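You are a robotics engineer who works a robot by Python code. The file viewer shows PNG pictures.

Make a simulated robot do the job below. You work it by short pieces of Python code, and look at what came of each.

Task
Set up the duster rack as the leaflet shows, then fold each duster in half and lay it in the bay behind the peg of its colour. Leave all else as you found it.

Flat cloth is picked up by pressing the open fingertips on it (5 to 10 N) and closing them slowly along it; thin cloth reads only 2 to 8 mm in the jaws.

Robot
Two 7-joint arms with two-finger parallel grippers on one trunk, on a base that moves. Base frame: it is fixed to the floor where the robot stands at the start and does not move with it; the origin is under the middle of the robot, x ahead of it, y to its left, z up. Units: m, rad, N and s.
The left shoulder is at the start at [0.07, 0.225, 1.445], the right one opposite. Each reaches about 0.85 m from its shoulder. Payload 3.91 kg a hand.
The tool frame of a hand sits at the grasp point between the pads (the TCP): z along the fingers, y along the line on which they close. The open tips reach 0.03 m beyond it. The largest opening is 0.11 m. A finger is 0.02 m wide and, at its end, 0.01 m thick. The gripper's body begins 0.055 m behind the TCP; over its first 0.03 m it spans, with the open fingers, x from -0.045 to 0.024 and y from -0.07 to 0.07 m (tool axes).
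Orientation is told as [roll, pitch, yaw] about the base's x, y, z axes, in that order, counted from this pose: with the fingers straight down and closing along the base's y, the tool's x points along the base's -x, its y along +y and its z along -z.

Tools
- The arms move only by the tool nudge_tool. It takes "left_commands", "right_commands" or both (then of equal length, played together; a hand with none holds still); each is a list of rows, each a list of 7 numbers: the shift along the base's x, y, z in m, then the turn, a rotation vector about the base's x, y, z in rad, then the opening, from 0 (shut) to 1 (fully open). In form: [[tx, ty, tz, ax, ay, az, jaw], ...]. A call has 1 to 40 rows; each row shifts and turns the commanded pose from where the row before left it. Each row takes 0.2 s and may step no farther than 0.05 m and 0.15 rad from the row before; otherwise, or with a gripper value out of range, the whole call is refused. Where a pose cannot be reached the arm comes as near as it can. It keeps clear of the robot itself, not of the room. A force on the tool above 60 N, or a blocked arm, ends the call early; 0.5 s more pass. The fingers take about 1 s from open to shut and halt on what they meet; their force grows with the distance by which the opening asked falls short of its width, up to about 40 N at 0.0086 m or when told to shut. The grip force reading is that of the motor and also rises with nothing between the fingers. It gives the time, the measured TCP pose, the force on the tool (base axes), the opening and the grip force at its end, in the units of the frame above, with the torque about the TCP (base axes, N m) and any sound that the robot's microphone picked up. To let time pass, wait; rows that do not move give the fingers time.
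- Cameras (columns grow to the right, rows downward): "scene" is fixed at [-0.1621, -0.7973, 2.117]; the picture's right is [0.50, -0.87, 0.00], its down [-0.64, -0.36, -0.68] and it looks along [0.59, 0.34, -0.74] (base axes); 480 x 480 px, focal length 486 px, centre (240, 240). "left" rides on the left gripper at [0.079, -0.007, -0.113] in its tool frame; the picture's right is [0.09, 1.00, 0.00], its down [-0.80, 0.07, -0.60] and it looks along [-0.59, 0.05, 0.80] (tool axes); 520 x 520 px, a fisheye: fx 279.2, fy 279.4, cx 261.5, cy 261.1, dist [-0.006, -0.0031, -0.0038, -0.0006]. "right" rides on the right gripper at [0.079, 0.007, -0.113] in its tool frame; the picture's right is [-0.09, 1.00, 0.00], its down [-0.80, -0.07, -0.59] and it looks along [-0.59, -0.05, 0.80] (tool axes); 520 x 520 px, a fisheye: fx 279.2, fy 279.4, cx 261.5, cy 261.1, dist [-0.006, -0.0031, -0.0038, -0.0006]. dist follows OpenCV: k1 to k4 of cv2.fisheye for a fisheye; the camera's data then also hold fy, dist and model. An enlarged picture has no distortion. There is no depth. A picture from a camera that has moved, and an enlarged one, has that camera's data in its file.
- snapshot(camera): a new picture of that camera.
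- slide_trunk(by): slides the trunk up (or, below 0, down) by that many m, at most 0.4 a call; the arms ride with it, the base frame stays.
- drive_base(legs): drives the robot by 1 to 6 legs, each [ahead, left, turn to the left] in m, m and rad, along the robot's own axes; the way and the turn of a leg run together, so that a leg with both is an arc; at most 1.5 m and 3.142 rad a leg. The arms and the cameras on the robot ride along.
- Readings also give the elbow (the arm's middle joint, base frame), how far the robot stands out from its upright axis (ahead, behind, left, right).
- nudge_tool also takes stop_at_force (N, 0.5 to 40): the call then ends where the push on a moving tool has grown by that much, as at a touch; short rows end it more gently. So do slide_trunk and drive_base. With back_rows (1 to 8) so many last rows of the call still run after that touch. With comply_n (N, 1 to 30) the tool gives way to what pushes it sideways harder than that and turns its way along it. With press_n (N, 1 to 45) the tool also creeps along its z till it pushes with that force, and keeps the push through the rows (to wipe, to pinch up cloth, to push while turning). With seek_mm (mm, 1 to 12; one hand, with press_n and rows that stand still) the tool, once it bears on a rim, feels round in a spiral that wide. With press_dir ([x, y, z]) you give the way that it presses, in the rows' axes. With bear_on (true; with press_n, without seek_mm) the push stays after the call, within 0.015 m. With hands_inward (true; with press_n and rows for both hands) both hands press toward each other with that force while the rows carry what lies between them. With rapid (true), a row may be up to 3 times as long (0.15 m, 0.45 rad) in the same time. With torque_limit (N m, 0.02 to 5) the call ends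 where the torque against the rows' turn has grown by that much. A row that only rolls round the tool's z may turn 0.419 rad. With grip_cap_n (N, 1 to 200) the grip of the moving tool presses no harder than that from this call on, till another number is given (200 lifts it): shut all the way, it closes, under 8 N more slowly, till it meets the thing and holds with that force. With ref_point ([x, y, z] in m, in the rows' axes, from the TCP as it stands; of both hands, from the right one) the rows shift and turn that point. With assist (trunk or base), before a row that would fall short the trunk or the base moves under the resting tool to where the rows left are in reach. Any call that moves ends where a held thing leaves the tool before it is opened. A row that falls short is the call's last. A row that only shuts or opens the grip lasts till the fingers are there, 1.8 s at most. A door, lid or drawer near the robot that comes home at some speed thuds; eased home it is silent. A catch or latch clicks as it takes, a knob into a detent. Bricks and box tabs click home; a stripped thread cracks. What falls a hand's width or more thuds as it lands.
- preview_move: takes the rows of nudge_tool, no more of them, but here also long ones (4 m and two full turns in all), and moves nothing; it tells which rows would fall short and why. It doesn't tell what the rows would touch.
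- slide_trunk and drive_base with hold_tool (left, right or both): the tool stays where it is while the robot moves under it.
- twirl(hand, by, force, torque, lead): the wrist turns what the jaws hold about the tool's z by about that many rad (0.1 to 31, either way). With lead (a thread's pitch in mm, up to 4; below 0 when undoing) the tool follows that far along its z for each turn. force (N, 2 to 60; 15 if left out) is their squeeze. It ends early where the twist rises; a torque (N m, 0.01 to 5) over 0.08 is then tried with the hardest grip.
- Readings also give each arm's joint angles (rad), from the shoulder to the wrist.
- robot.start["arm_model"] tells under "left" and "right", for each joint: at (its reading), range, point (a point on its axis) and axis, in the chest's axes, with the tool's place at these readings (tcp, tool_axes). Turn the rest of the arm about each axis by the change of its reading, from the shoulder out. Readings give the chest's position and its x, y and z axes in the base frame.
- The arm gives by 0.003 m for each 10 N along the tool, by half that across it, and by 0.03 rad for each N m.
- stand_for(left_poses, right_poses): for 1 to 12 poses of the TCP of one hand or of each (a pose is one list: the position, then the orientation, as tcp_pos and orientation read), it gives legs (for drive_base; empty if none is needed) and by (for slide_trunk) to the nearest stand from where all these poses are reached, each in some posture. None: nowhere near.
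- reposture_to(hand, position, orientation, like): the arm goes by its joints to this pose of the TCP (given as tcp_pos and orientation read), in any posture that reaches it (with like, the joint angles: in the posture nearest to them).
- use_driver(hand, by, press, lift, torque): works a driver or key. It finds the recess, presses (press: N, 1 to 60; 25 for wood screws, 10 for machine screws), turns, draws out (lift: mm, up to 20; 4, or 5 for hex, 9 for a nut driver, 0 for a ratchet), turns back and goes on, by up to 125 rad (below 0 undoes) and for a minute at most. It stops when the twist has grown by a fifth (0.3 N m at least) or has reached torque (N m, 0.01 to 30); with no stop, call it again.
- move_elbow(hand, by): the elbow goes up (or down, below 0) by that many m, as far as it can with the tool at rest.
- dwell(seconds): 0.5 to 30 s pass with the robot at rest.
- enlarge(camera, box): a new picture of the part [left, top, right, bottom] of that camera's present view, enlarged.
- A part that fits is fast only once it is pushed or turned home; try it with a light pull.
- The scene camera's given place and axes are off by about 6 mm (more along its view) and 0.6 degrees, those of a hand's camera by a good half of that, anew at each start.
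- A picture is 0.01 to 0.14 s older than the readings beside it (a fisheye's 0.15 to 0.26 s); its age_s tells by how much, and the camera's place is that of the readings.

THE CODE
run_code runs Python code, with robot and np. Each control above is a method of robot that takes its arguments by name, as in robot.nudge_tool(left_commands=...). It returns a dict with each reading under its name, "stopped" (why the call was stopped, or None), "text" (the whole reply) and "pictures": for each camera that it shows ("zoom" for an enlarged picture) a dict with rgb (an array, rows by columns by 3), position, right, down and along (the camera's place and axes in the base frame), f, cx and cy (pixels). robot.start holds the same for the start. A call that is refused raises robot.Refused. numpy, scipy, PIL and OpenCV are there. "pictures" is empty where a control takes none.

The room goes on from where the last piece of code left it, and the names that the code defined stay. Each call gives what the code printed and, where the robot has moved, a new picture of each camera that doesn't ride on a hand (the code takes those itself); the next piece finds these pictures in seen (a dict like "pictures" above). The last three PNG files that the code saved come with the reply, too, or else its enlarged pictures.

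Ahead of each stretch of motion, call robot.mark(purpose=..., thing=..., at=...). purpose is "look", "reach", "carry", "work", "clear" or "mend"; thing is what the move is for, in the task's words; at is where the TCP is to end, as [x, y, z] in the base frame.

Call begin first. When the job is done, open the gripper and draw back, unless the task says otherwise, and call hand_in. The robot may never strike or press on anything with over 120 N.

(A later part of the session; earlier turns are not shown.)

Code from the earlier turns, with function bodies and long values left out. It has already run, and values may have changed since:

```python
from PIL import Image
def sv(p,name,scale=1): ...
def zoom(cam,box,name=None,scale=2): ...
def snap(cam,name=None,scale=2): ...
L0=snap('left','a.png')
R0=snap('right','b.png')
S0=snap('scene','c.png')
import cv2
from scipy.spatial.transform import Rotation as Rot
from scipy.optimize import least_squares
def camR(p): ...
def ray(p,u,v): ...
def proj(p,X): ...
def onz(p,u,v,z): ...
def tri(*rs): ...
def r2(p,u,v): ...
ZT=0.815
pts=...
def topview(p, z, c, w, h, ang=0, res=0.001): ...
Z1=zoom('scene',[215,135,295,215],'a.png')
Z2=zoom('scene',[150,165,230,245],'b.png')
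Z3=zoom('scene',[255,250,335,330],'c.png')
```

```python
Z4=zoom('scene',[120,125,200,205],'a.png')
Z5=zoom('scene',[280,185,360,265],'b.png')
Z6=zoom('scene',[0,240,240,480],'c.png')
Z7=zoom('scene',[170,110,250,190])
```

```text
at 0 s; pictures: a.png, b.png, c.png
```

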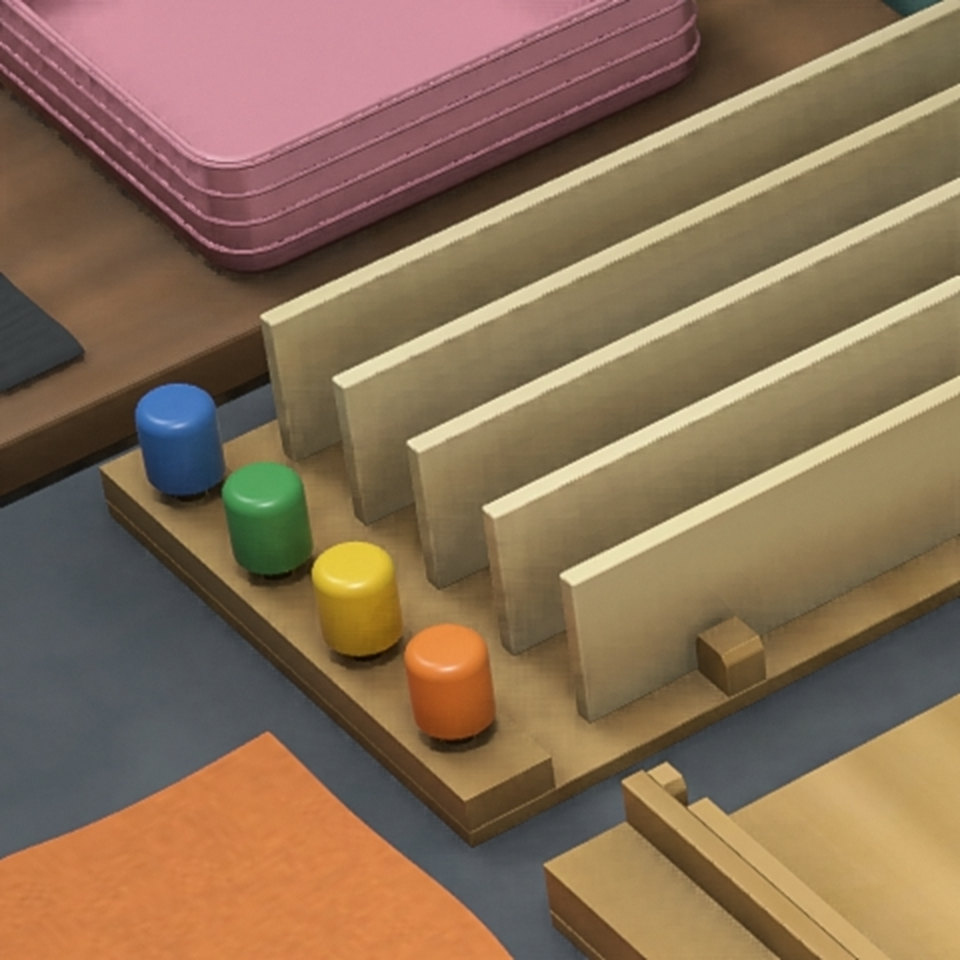

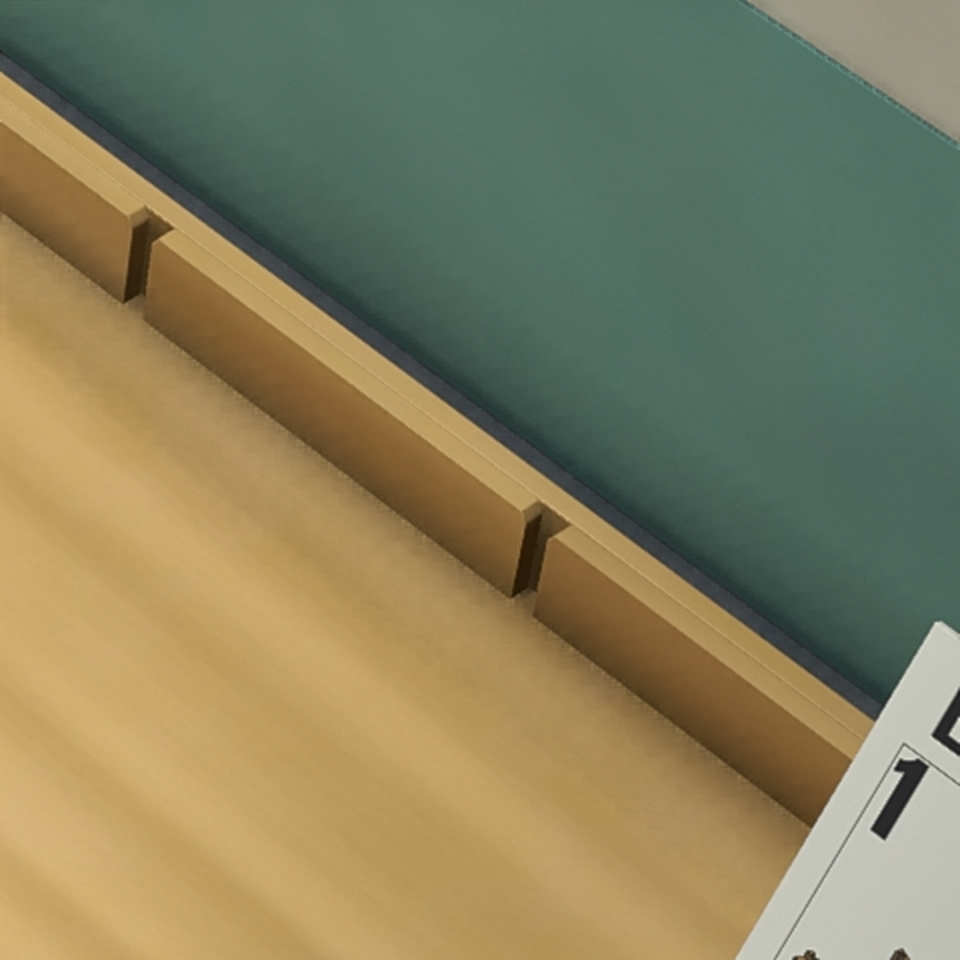

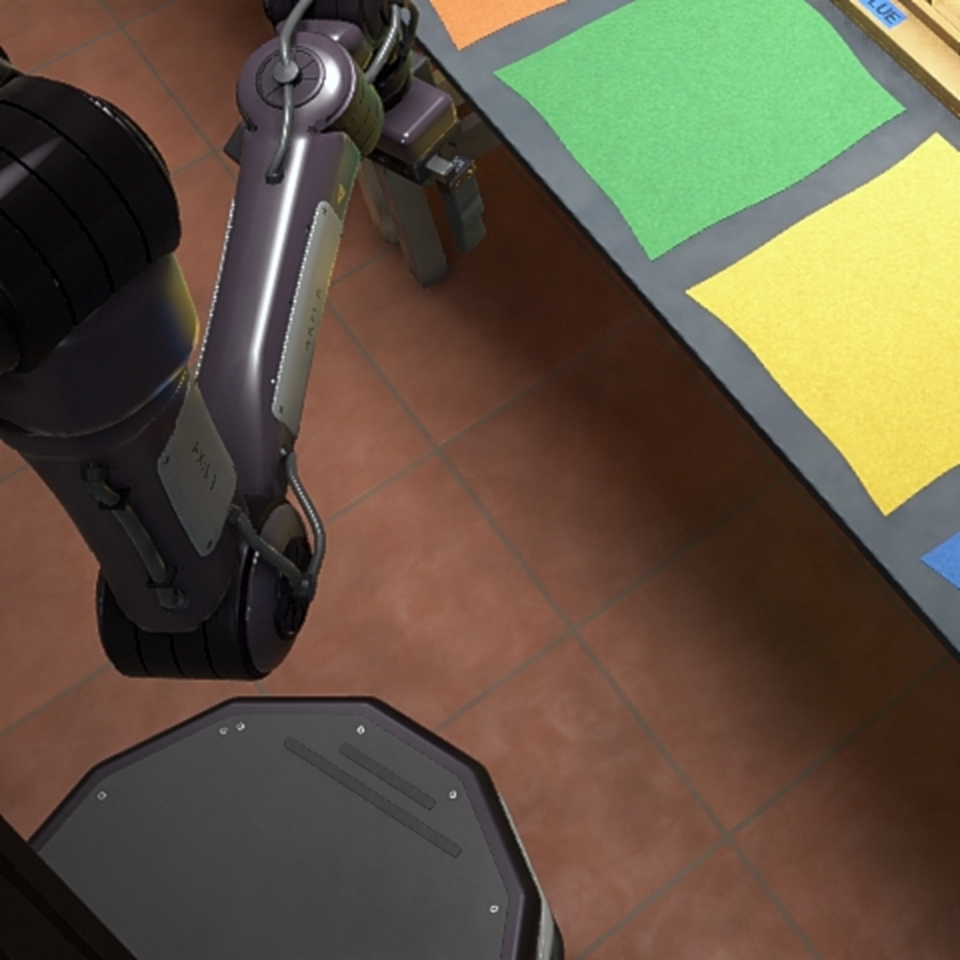

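```python
TH=np.radians(-20)
def T(X,th=None):
    th=TH if th is None else th
    X=np.array(X,float); c,s=np.cos(th),np.sin(th)
    return np.stack([X[...,0]*c+X[...,1]*s,-X[...,0]*s+X[...,1]*c,X[...,2]],-1)
def B(X,th=None): return T(X,-(TH if th is None else th))
def zz(p,u,v,z): return T(onz(p,(u)/2,(v)/2,z))
def vert(p,bot,top,zb):
    P=onz(p,bot[0]/2,bot[1]/2,zb); o,d=r2(p,*top)
    X,e=tri((o,d),(P,np.array([0,0,1.])))
    return T(P),X[2],e[0]
print('rack FR corner',vert(Z3,(470,835),(470,822),ZT),vert(Z3,(470,835),(476,781),ZT))
print('rack FL corner',vert(Z2,(192,441),(185,386),ZT))
zf=ZT+0.006
print('back slot1',vert(Z1,(228,387),(226,300),zf),zz(Z1,243,402,zf),zz(Z1,241,380,zf))
print('back slot2',vert(Z1,(552,633),(554,549),zf),zz(Z1,569,648,zf))
print('back slot3',vert(Z1,(905,902),(912,820),zf),zz(Z1,924,918,zf))
print('back slot4',vert(Z5,(513,597),(524,512),zf),zz(Z5,534,616,zf))
print('stand FR',vert(Z4,(474,843),(468,801),ZT),vert(Z4,(474,843),(472,832),ZT))
print('div5 front',vert(Z4,(589,721),(575,586),zf), vert(Z4,(579,711),(561,575),zf))
print('div4 front',vert(Z4,(514,655),(497,518),zf))
print('div3 front',vert(Z4,(439,588),(420,451),zf))
print('div2 front',vert(Z4,(368,525),(344,388),zf))
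print('div1 front',vert(Z4,(298,461),(272,325),zf))
print('div5 back',vert(Z1,(139,251),(137,113),zf))
for z in (0.25,0.3,0.35): print(z,onz(Z6,490/2,770/2,z),onz(Z6,375/2,700/2,z),onz(Z6,230/2,700/2,z))
print(tri(r2(Z6,453,795),r2(R0,514,119)),tri(r2(Z6,361,730),r2(R0,595,118)))
```

```text
rack FR corner (array([ 0.8051, -0.2621,  0.815 ]), np.float64(0.8210628352871349), 0.0002473626483320698) (array([ 0.8051, -0.2621,  0.815 ]), np.float64(0.8401770374933946), 0.0002489705783652099)
rack FL corner (array([0.8063, 0.4535, 0.815 ]), np.float64(0.8389972252846734), 0.00022738945585857684)
back slot1 (array([1.1419, 0.4391, 0.821 ]), np.float64(0.8590304503269783), 0.00018066606099296763) [1.1406 0.4294 0.821 ] [1.1478 0.4391 0.821 ]
back slot2 (array([1.1415, 0.269 , 0.821 ]), np.float64(0.8575682163449844), 0.0002555380515259407) [1.1407 0.2597 0.821 ]
back slot3 (array([1.1407, 0.0992, 0.821 ]), np.float64(0.8566702747469322), 0.00026010275474512215) [1.1402 0.09   0.821 ]
back slot4 (array([ 1.1402, -0.0703,  0.821 ]), np.float64(0.8578966066157313), 0.0006600878809798466) [ 1.1392 -0.0799  0.821 ]
stand FR (array([0.8081, 0.5016, 0.815 ]), np.float64(0.8333328359971465), 0.0001536305746413372) (array([0.8081, 0.5016, 0.815 ]), np.float64(0.8197278271628624), 7.173211115588275e-05)
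div5 front (array([0.8687, 0.5216, 0.821 ]), np.float64(0.8791115901491031), 0.0008217335684537782) (array([0.8691, 0.528 , 0.821 ]), np.float64(0.8797266978237097), 0.00023497232983661197)
div4 front (array([0.8688, 0.5664, 0.821 ]), np.float64(0.880069045961573), 0.0006271217446936237)
div3 front (array([0.8691, 0.6127, 0.821 ]), np.float64(0.8801649260702195), 0.0005415782128047154)
div2 front (array([0.8692, 0.6573, 0.821 ]), np.float64(0.8804563162521227), 9.77340935804501e-05)
div1 front (array([0.87  , 0.7033, 0.821 ]), np.float64(0.8801863298390766), 0.00023036765910039068)
div5 back (array([1.1668, 0.519 , 0.821 ]), np.float64(0.8811463076826983), 0.00026885823814861034)
0.25 [ 0.2388 -0.0509  0.25  ] [0.2368 0.0906 0.25  ] [0.1664 0.2141 0.25  ]
0.3 [ 0.2281 -0.0709  0.3   ] [0.2261 0.0668 0.3   ] [0.1576 0.187  0.3   ]
0.35 [ 0.2174 -0.0909  0.35  ] [0.2154 0.043  0.35  ] [0.1488 0.1599 0.35  ]
(array([ 0.2047, -0.0593,  0.2915]), [0.012069885599560834, 0.012067897251805168]) (array([0.2099, 0.0581, 0.2842]), [0.012305766630020143, 0.012303039611349374])
at 0 s; pictures: none, as the robot has not moved
```

```python
print('leg foot',T(onz(Z6,428/2,287/2,0)),T(onz(R0,775/2,375/2,0)),T(onz(L0,590/2,333/2,0)),'right leg',T(onz(R0,183/2,237/2,0)))
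AM=robot.start['arm_model']
def fk(hand,q,full=False):
    m=AM[hand]; Rm=np.eye(3); t=np.zeros(3); P=[]
    for i in range(7):
        p=np.array(m['point'][i]); ax=np.array(m['axis'][i]); ax=ax/np.linalg.norm(ax)
        P.append(Rm@p+t)
        Ri=Rot.from_rotvec(ax*(q[i]-m['at'][i])).as_matrix()
        t=t+Rm@(p-Ri@p); Rm=Rm@Ri
    pos=Rm@np.array(m['tcp'])+t; Rt=Rm@np.array(m['tool_axes']).T
    return (pos,Rt,P) if full else (pos,Rt)
R0T=np.diag([-1.,1,-1])
def Rof(o): return Rot.from_euler('xyz',o).as_matrix()@R0T
def oof(Rm): return Rot.from_matrix(Rm@R0T).as_euler('xyz')
def ik(hand,pos,Rt,q0=None):
    m=AM[hand]; lo,hi=np.array(m['range']).T
    q0=np.array(m['at']) if q0 is None else np.clip(q0,lo+0.031,hi-0.031)
    def f(q):
        p,Rr=fk(hand,q); return np.r_[p-pos,0.3*Rot.from_matrix(Rr@Rt.T).as_rotvec(),1e-3*(q-q0)]
    s=least_squares(f,q0,bounds=(lo+0.03,hi-0.03)); return s.x,np.linalg.norm(s.fun[:6])
for dz in (0,-0.1,-0.15,-0.2):
    print('trunk',dz)
    for dl in (-0.3,-0.2,-0.1,0,0.225,0.45,0.6,0.7):
        best=None
        for da in np.arange(0.75,0.3,-0.02):
            q,e=ik('left',np.array([da,dl,0.875-1.444-dz]),R0T)
            if e<0.001: best=da;break
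        print('  ',dl,best and round(best,2),q if best else '')
```

```text
leg foot [0.5237 0.7429 0.    ] [0.5539 0.7206 0.    ] [ 0.5634  0.7184 -0.    ] right leg [ 0.5475 -0.6722  0.    ]
trunk 0
   -0.3 None 
   -0.2 0.31 [ 0.2703 -0.3714 -1.0172  0.8356 -0.1655 -1.2861  1.2172]
   -0.1 0.47 [ 0.4921 -0.3714 -0.5741  0.6034  0.0272 -1.2123  0.6466]
   0 0.55 [ 0.711  -0.3559 -0.1851  0.3268  0.2975 -1.0819  0.1112]
   0.225 0.59 [ 0.6778 -0.0605  0.1047  0.4939  0.2804 -1.1546 -0.3012]
   0.45 0.55 [ 0.706   0.2699  0.3752  0.3743  0.1145 -1.1208 -0.559 ]
   0.6 0.45 [ 0.6193  0.5122  0.6151  0.3153  0.0235 -1.0992 -0.7995]
   0.7 0.31 [ 0.389   0.657   0.9444  0.3732 -0.0499 -1.1228 -1.043 ]
trunk -0.1
   -0.3 None 
   -0.2 0.35 [ 0.2712 -0.3714 -0.9109  1.1155 -0.1165 -1.572   1.0792]
   -0.1 0.53 [ 0.6268 -0.3714 -0.4843  0.7225 -0.1166 -1.4392  0.7166]
   0 0.61 [ 0.8653 -0.3608 -0.1747  0.3884  0.3376 -1.2915  0.0636]
   0.225 0.65 [ 0.8622 -0.0468  0.05    0.4814  0.2946 -1.3357 -0.2839]
   0.45 0.61 [ 0.8582  0.2762  0.2846  0.4323  0.1704 -1.3215 -0.557 ]
   0.6 0.53 [ 0.8728  0.5475  0.4291  0.2578  0.0505 -1.2498 -0.7296]
   0.7 0.43 [ 0.807   0.7567  0.5809  0.1617  0.0041 -1.2073 -0.9213]
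trunk -0.15
   -0.3 None 
   -0.2 0.33 [ 0.2752 -0.3713 -1.1062  1.2545  0.5887 -1.7327  0.5556]
   -0.1 0.55 [ 0.7221 -0.3714 -0.4111  0.7321 -0.3917 -1.5271  0.9379]
   0 0.63 [ 0.9299 -0.3621 -0.181   0.4288  0.3659 -1.3959  0.0375]
   0.225 0.67 [ 0.9353 -0.0418  0.0234  0.4982  0.3099 -1.4297 -0.2872]
   0.45 0.63 [ 0.9207  0.2803  0.2427  0.4726  0.1991 -1.4224 -0.5645]
   0.6 0.55 [ 0.8891  0.5267  0.4083  0.3948  0.1064 -1.3912 -0.7588]
   0.7 0.45 [ 0.7552  0.6936  0.6074  0.4272  0.0662 -1.4056 -0.9527]
trunk -0.2
   -0.3 None 
   -0.2 0.33 [ 0.3869 -0.3714 -1.1908  1.3233  0.7889 -1.899   0.4465]
   -0.1 0.51 [ 0.5949 -0.3696 -0.6937  1.046   0.7069 -1.7737  0.0659]
   0 0.65 [ 1.034  -0.3619 -0.1678  0.4018  0.3368 -1.4704  0.0607]
   0.225 0.69 [ 1.0432 -0.0337  0.0064  0.4506  0.2859 -1.4938 -0.2592]
   0.45 0.65 [ 1.0243  0.295   0.1926  0.4381  0.194  -1.4898 -0.5438]
   0.6 0.57 [ 0.9775  0.5379  0.3444  0.4037  0.1218 -1.4757 -0.7506]
   0.7 0.47 [ 0.8208  0.6984  0.5441  0.4893  0.099  -1.5129 -0.9551]
at 0 s; pictures: none, as the robot has not moved
```

```python
def onl(p,u,v,l):
    o,d=ray(p,u,v); o=T(o); d=T(d); return o+d*(l-o[1])/d[1]
ZL=zoom('scene',[305,230,470,410])
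bl=T(onz(Z3,695/2,755/2,ZT+0.003)); print(bl, T(onz(ZL,657/2,953/2,ZT+0.003)))
print(onl(Z5,937/2,622/2,bl[1]))
print(tri(r2(Z5,937,622),r2(R0,114,880)), T(tri(r2(Z5,937,622),r2(R0,114,880))[0]))
print(robot.stand_for(left_poses=[list(B([1.0,l,0.875]))+[0,0,TH] for l in (0.707,0.434,0.094)]))
```

```text
[ 0.8669 -0.2841  0.818 ] [ 0.8651 -0.6955  0.818 ]
[ 1.0182 -0.2841  1.0691]
(array([ 0.8655, -0.616 ,  1.0574]), [0.004561358487998161, 0.004561024615919943]) [ 1.024  -0.2828  1.0574]
{'stopped': None, 'text': 'legs: [[0.525, 0.0, 0.0], [0.0, 0.0, -0.524]]\nby: -0.3', 'legs': [[0.525, 0.0, 0.0], [0.0, 0.0, -0.524]], 'by': -0.3, 'pictures': {}}
at 0 s; pictures: scene, 018_zoom.png
```

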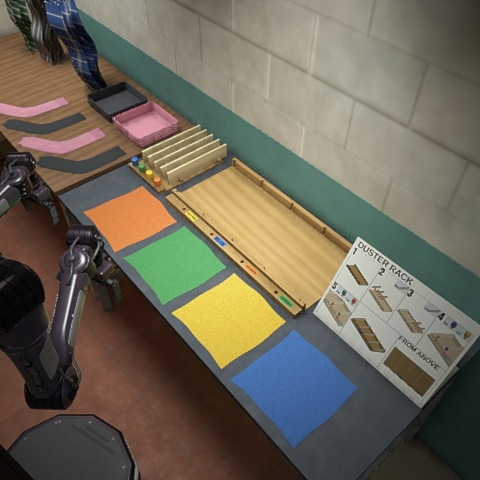

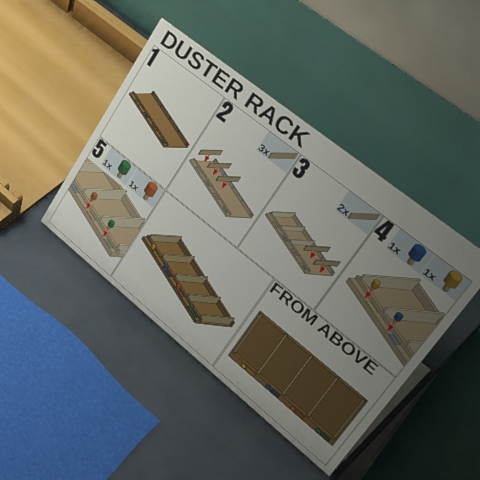

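```python
ST=dict(robot.start)
def upd(r):
    global ST
    for k,v in r.items():
        if k not in('pictures',): ST[k]=v
    return r
def show(r=None,hands=('left','right')):
    r=r or ST
    print('t',r['time_s'],'stopped:',r['stopped'])
    for h in hands:
        o=np.array(r[h+'_orientation']); Rt=Rot.from_euler('z',-TH).as_matrix()@Rof(o)
        print(h,'T',T(r[h+'_tcp_pos']),'rpy',oof(Rt),'F',T(r[h+'_ft_force']).round(1),'M',T(r[h+'_torque']).round(2),'gap',r[h+'_finger_gap'],r[h+'_grasp_force'],'q',np.round(r[h+'_joint angles'],2))
    b=r['robot x, y, heading']; print('base',T([b[0],b[1],0])[:2],round(b[2]-TH,4),'chest z',r['chest position'][2])
    for ln in r['text'].split('\n'):
        if not any(ln.startswith(x) for x in('time_s','left_','right_','trunk travel','robot x','stands out','chest ')): print('  >',ln)
def leg_to(a,l,h=0.0):
    b=np.array(ST['robot x, y, heading']); tgt=B([a,l,0])[:2]; w=(TH+h)-b[2]
    d=Rot.from_euler('z',-b[2]).apply([*(tgt-b[:2]),0])[:2]
    if abs(w)>1e-6:
        V=np.array([[np.sin(w)/w,-(1-np.cos(w))/w],[(1-np.cos(w))/w,np.sin(w)/w]]); d=np.linalg.solve(V,d)
    return [float(d[0]),float(d[1]),float(w)]
def mark(p,thing,at): robot.mark(purpose=p,thing=thing,at=[float(x) for x in B(at)])
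lg=leg_to(0.46,0.14); print(lg)
mark('reach','divider of the duster rack',[0.98,0.46,1.012])
r=upd(robot.drive_base(legs=[lg])); show(r)
L1=snap('left','a.png'); R1=snap('right','b.png')
```

```text
[0.47572263128481573, 0.05919552849779501, -0.3520658503988659]
t 3.6 stopped: None
left T [0.9804 0.4593 1.012 ] rpy [-0.001  -0.002  -0.0049] F [0.8 1.  0.1] M [ 0.04 -0.02 -0.01] gap 0.11 0.1 q [ 0.29  0.11  0.05  1.43  0.52 -1.75 -0.6 ]
right T [0.8233 0.0689 1.0376] rpy [-0.001   0.     -0.0059] F [ 0.1 -0.3  0.1] M [-0.02 -0.03 -0.04] gap 0.11 0.1 q [-0.1   0.06 -0.49  1.98  0.01 -1.86  0.48]
base [0.4584 0.1383] -0.0049 chest z 1.4445
at 4 s; pictures: scene, a.png, b.png
```

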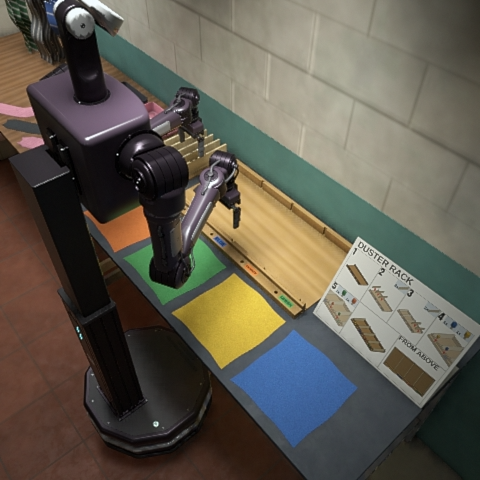

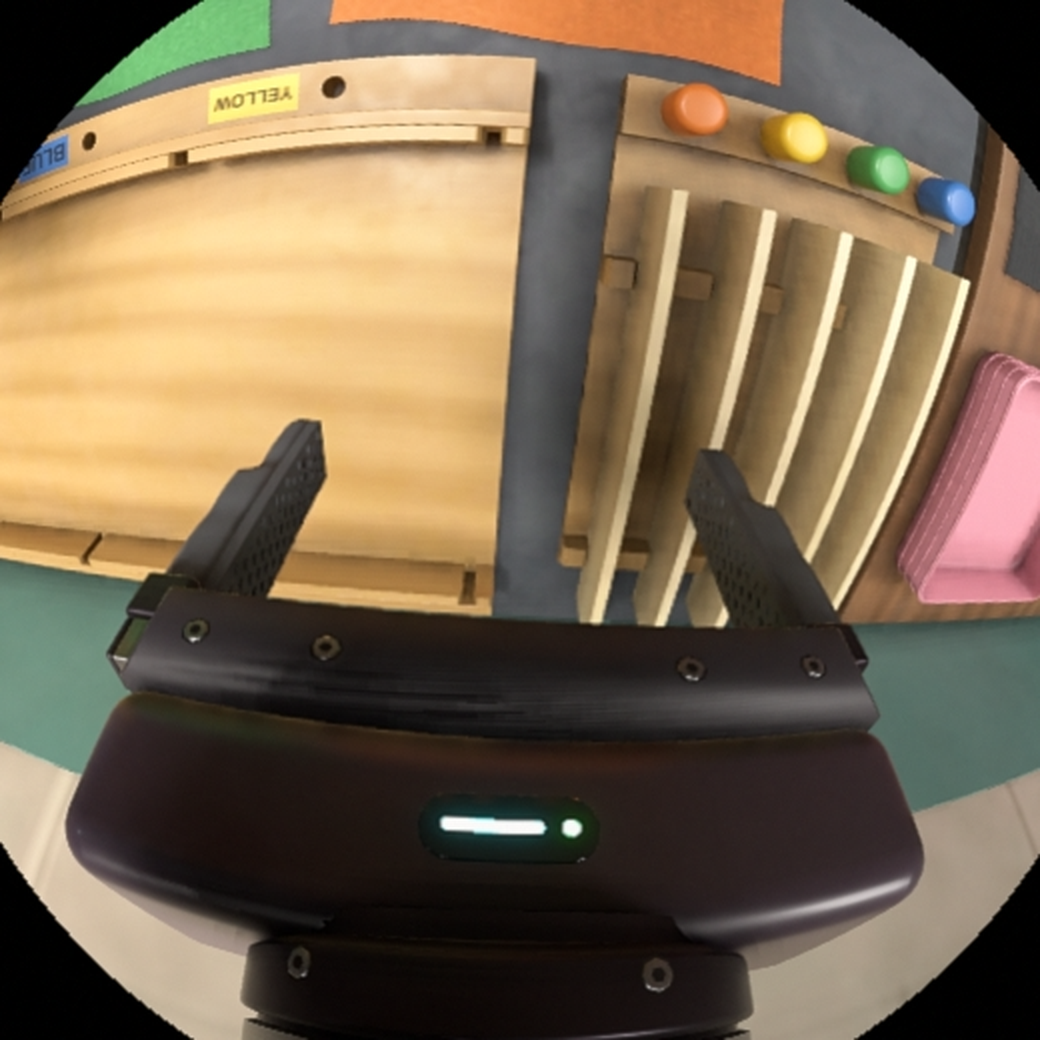

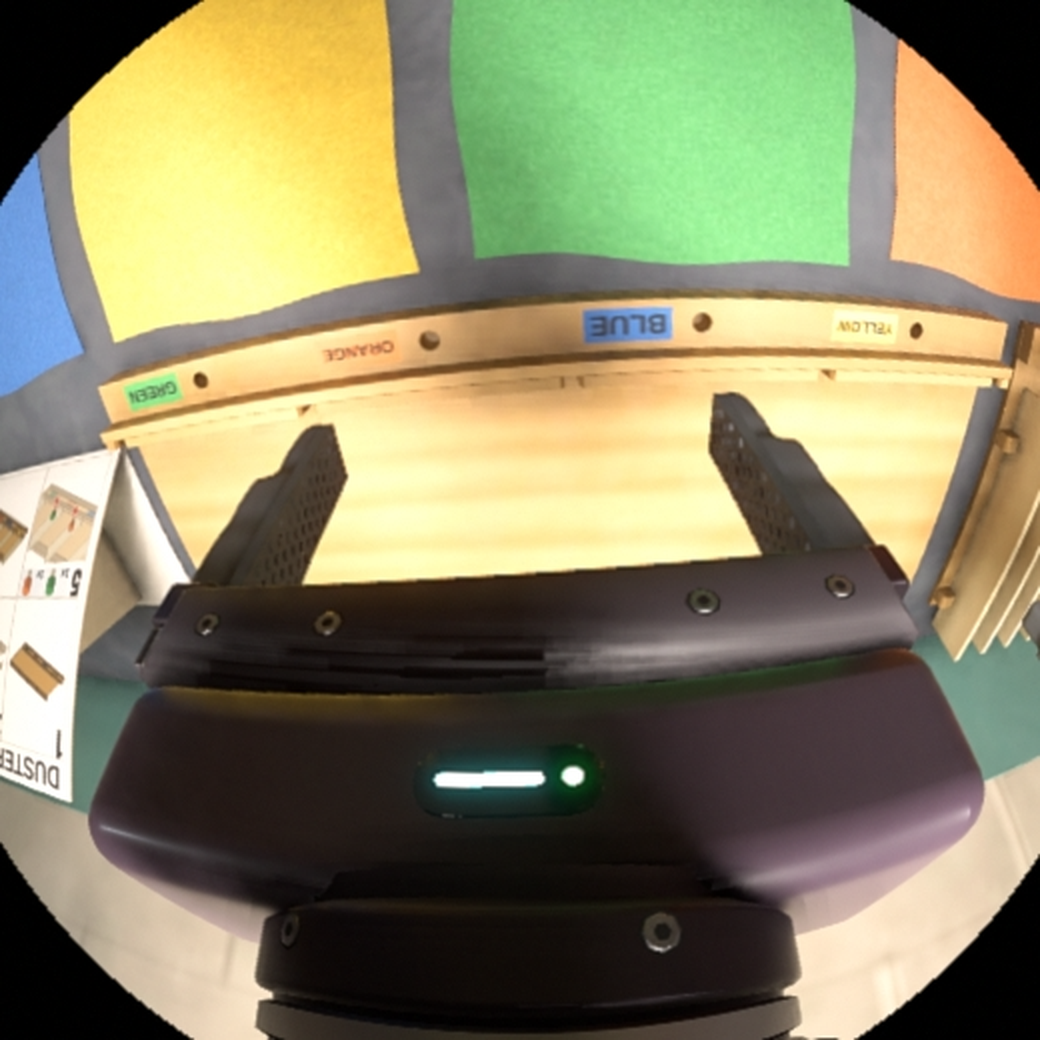

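```python
LZ1=zoom('left',[150,10,290,150],'a.png')
LZ2=zoom('left',[190,230,330,370],'b.png')
LZ3=zoom('left',[300,20,490,210],'c.png')
print({k:(v if k!='rgb' else v.shape) for k,v in LZ1.items()})
print({k:(v if k!='rgb' else v.shape) for k,v in L1.items()})
```

```text
{'position': array([1.0019, 0.1154, 1.1247]), 'right': array([0.2632, 0.9647, 0.0008]), 'down': array([ 0.776 , -0.2122,  0.5941]), 'along': array([ 0.5733, -0.1558, -0.8044]), 'f': 524.8, 'cx': 386.1, 'cy': 741.2, 'age_s': 0.221, 'rgb': (520, 520, 3)}
{'position': array([1.0019, 0.1154, 1.1247]), 'right': array([0.2632, 0.9647, 0.0008]), 'down': array([ 0.776 , -0.2122,  0.5941]), 'along': array([ 0.5733, -0.1558, -0.8044]), 'f': 279.2, 'cx': 261.5, 'cy': 261.1, 'fy': 279.4, 'dist': array([-0.006 , -0.0031, -0.0038, -0.0006]), 'model': 'fisheye', 'age_s': 0.221, 'rgb': (520, 520, 3)}
at 4 s; pictures: a.png, b.png, c.png
```

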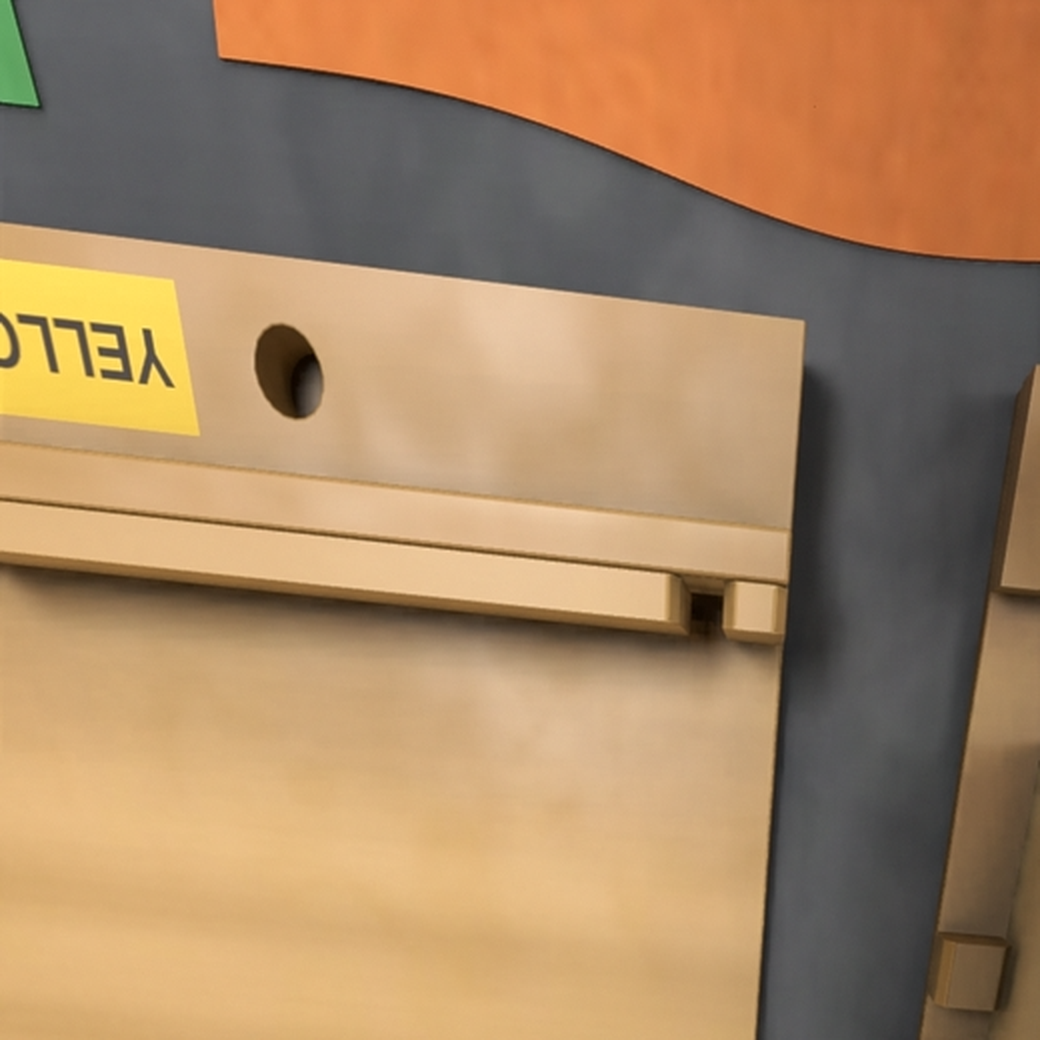

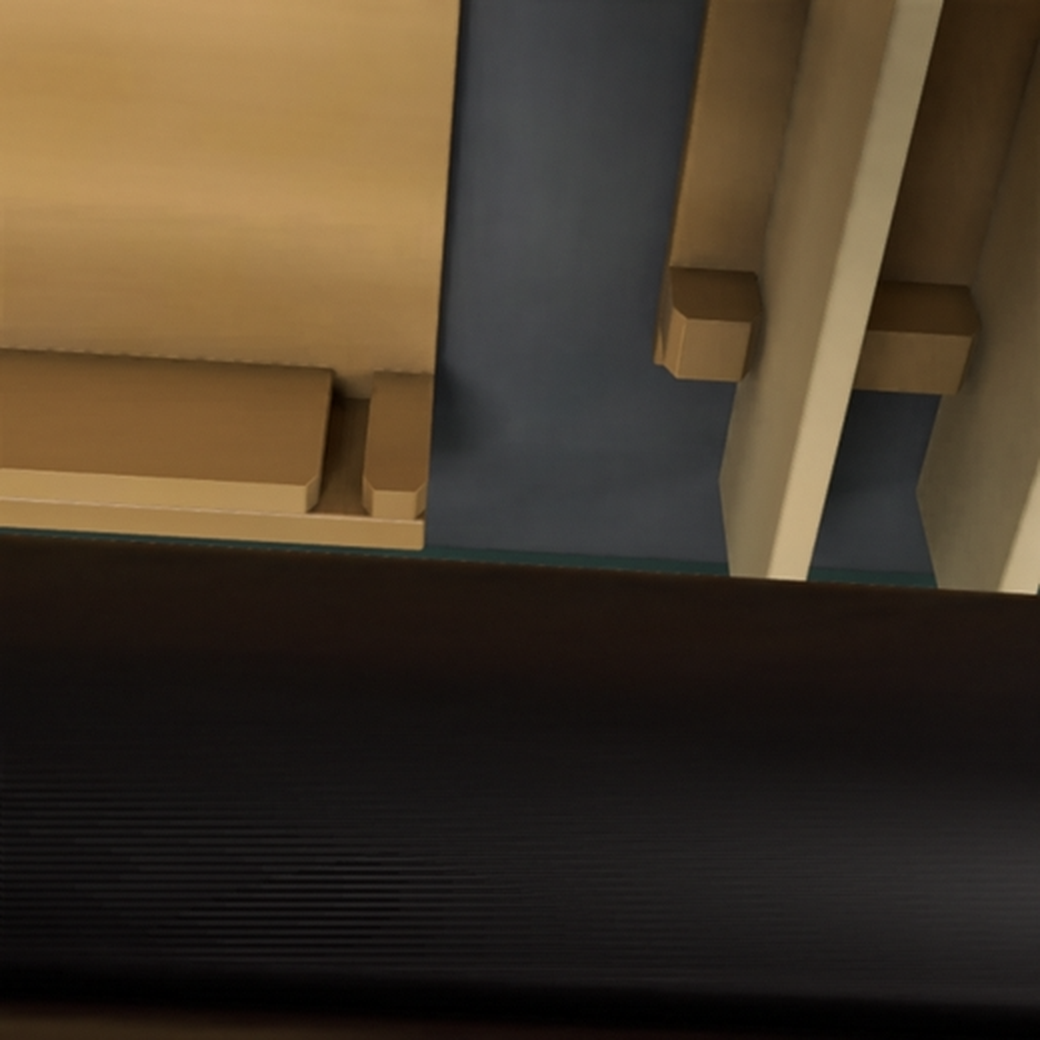

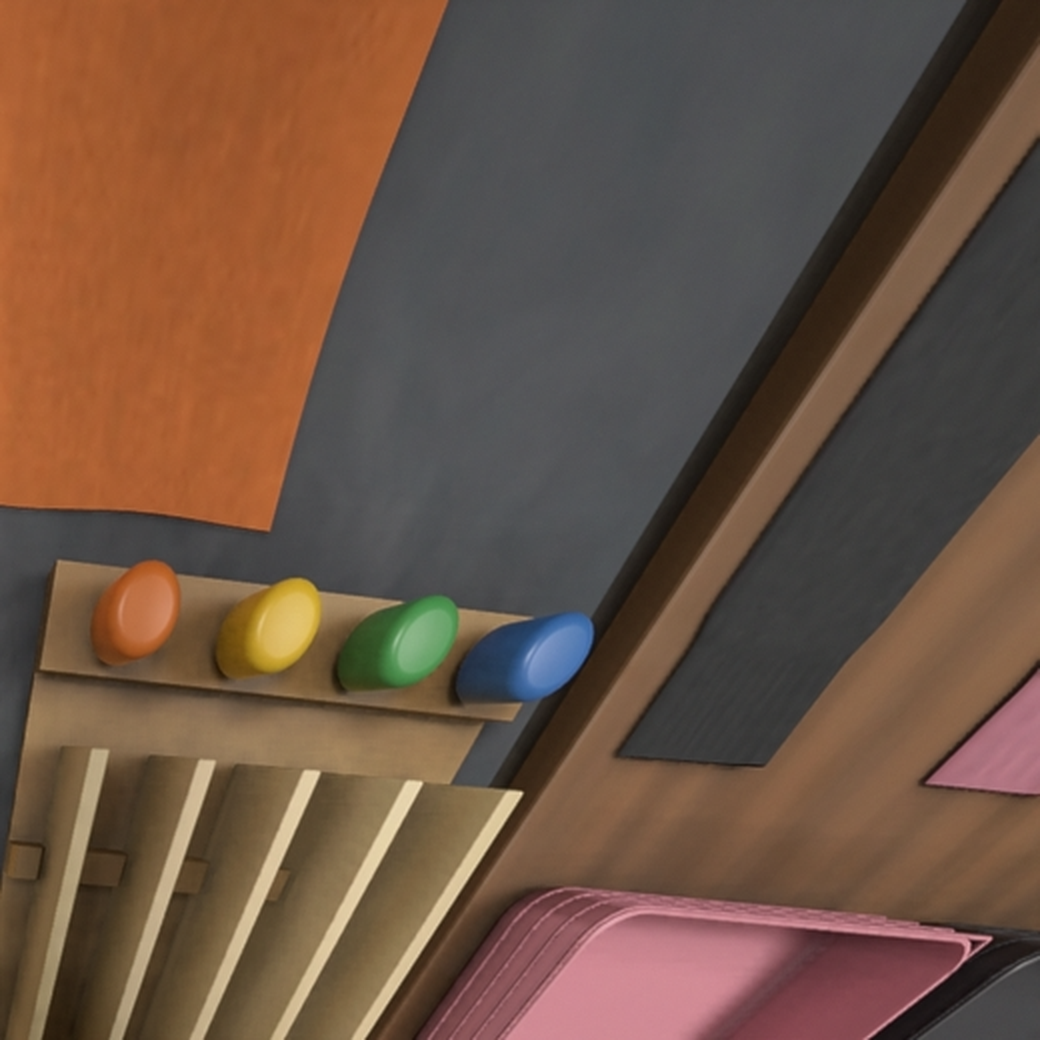

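```python
LZ4=zoom('left',[225,45,275,95],'a.png')
LZ5=zoom('left',[315,70,435,190],'b.png')
LZ6=zoom('left',[10,220,190,400],'c.png')
LZ7=zoom('left',[20,40,120,140])
LZ8=zoom('left',[410,90,500,180])
```

```text
at 4 s; pictures: a.png, b.png, c.png
```

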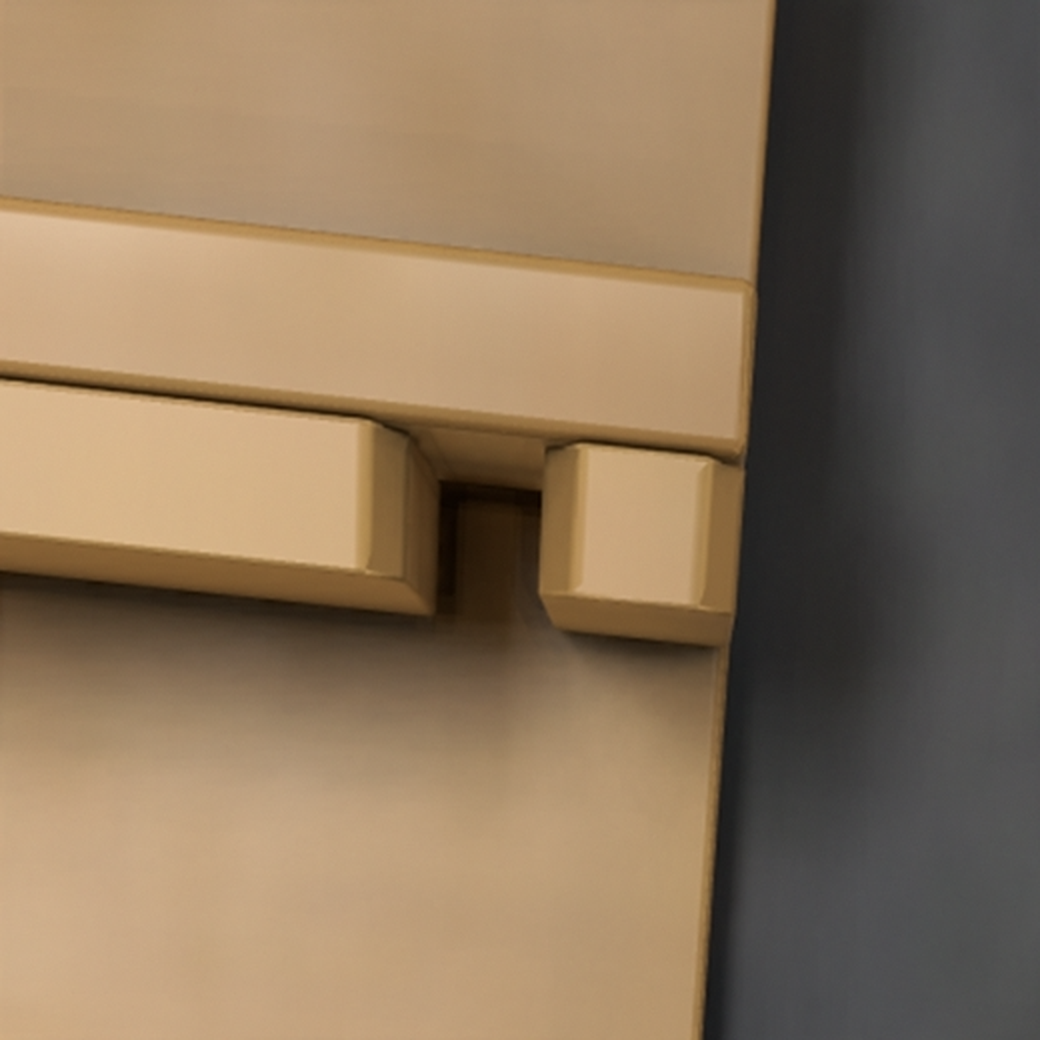

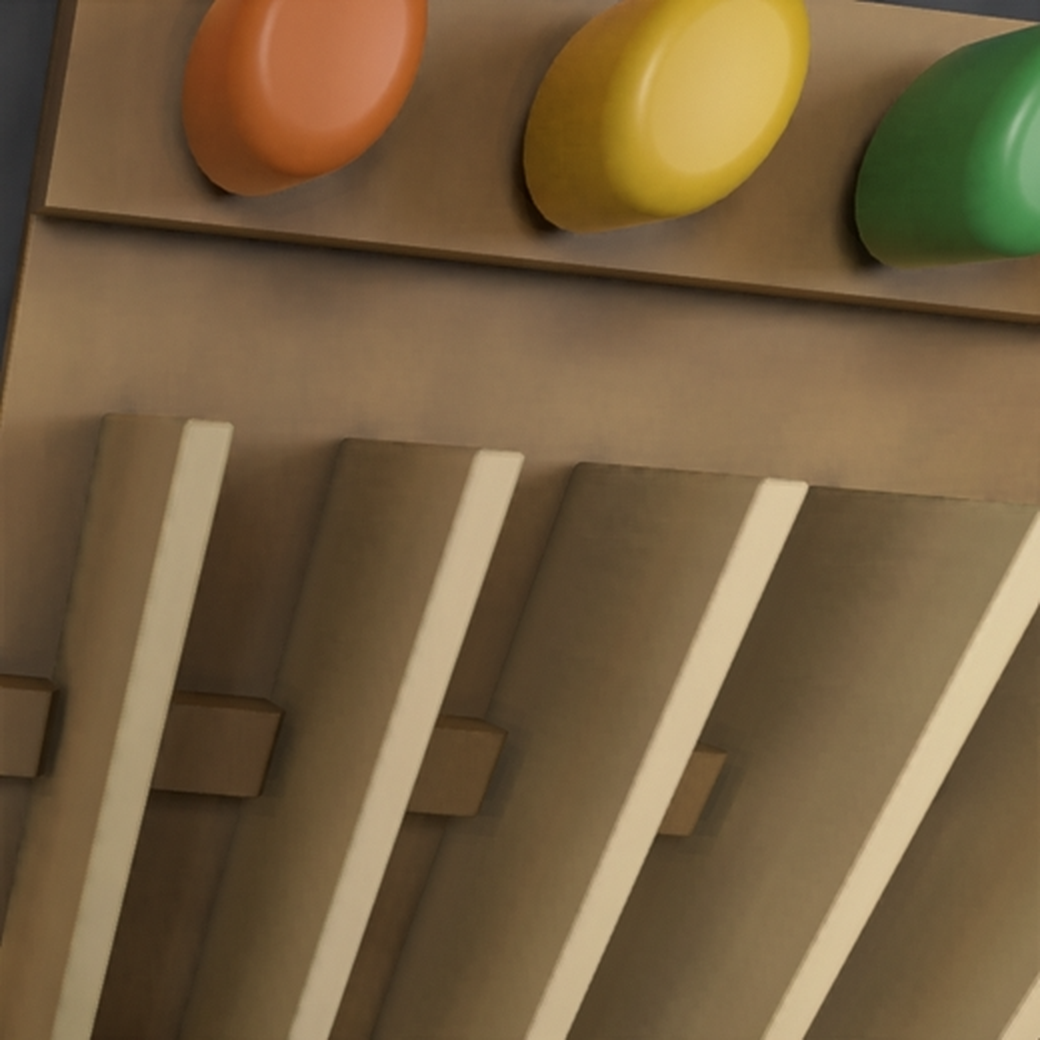

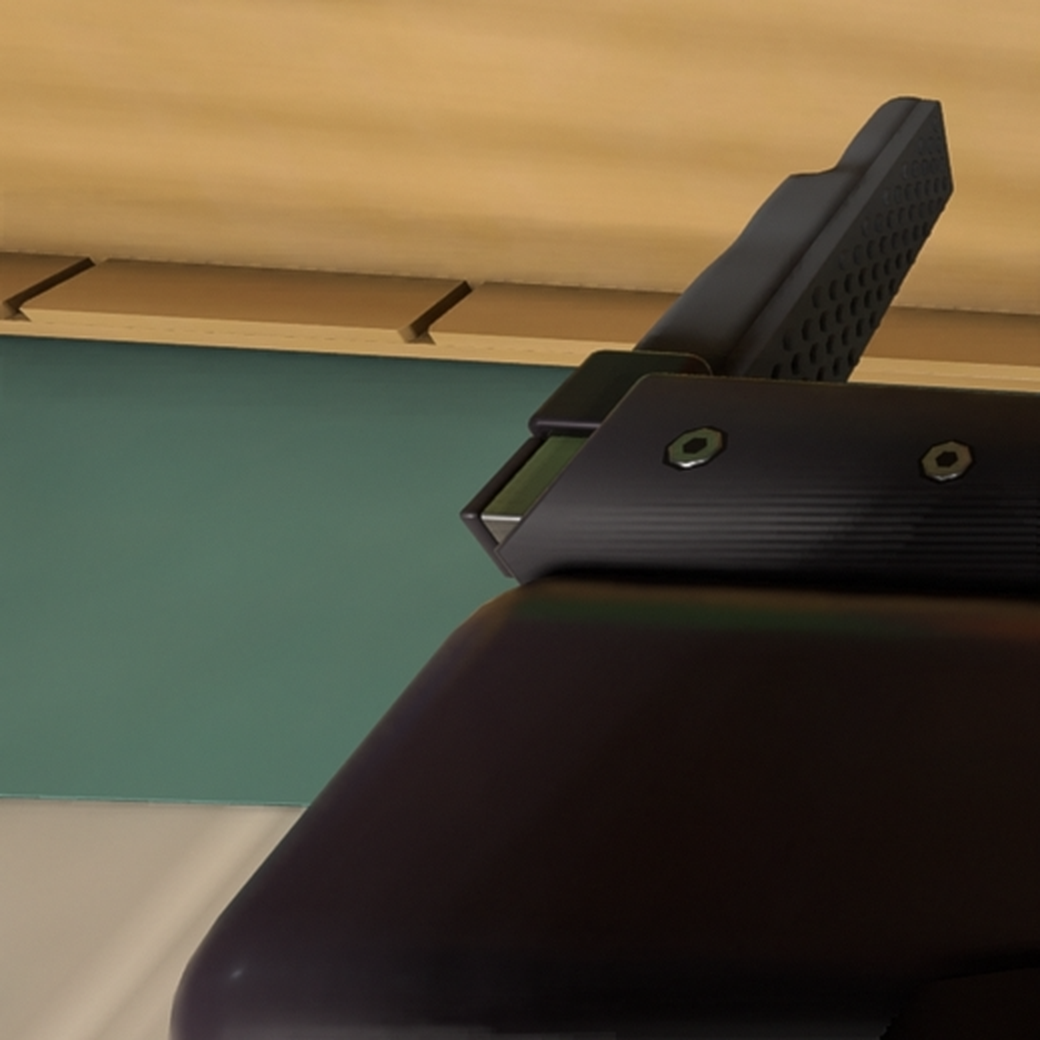

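```python
sv(LZ7,'a.png',2)
RZ1=zoom('right',[190,110,380,300],'b.png')
RZ2=zoom('right',[35,150,175,290],'c.png')
```

```text
at 4 s; pictures: a.png, b.png, c.png
```

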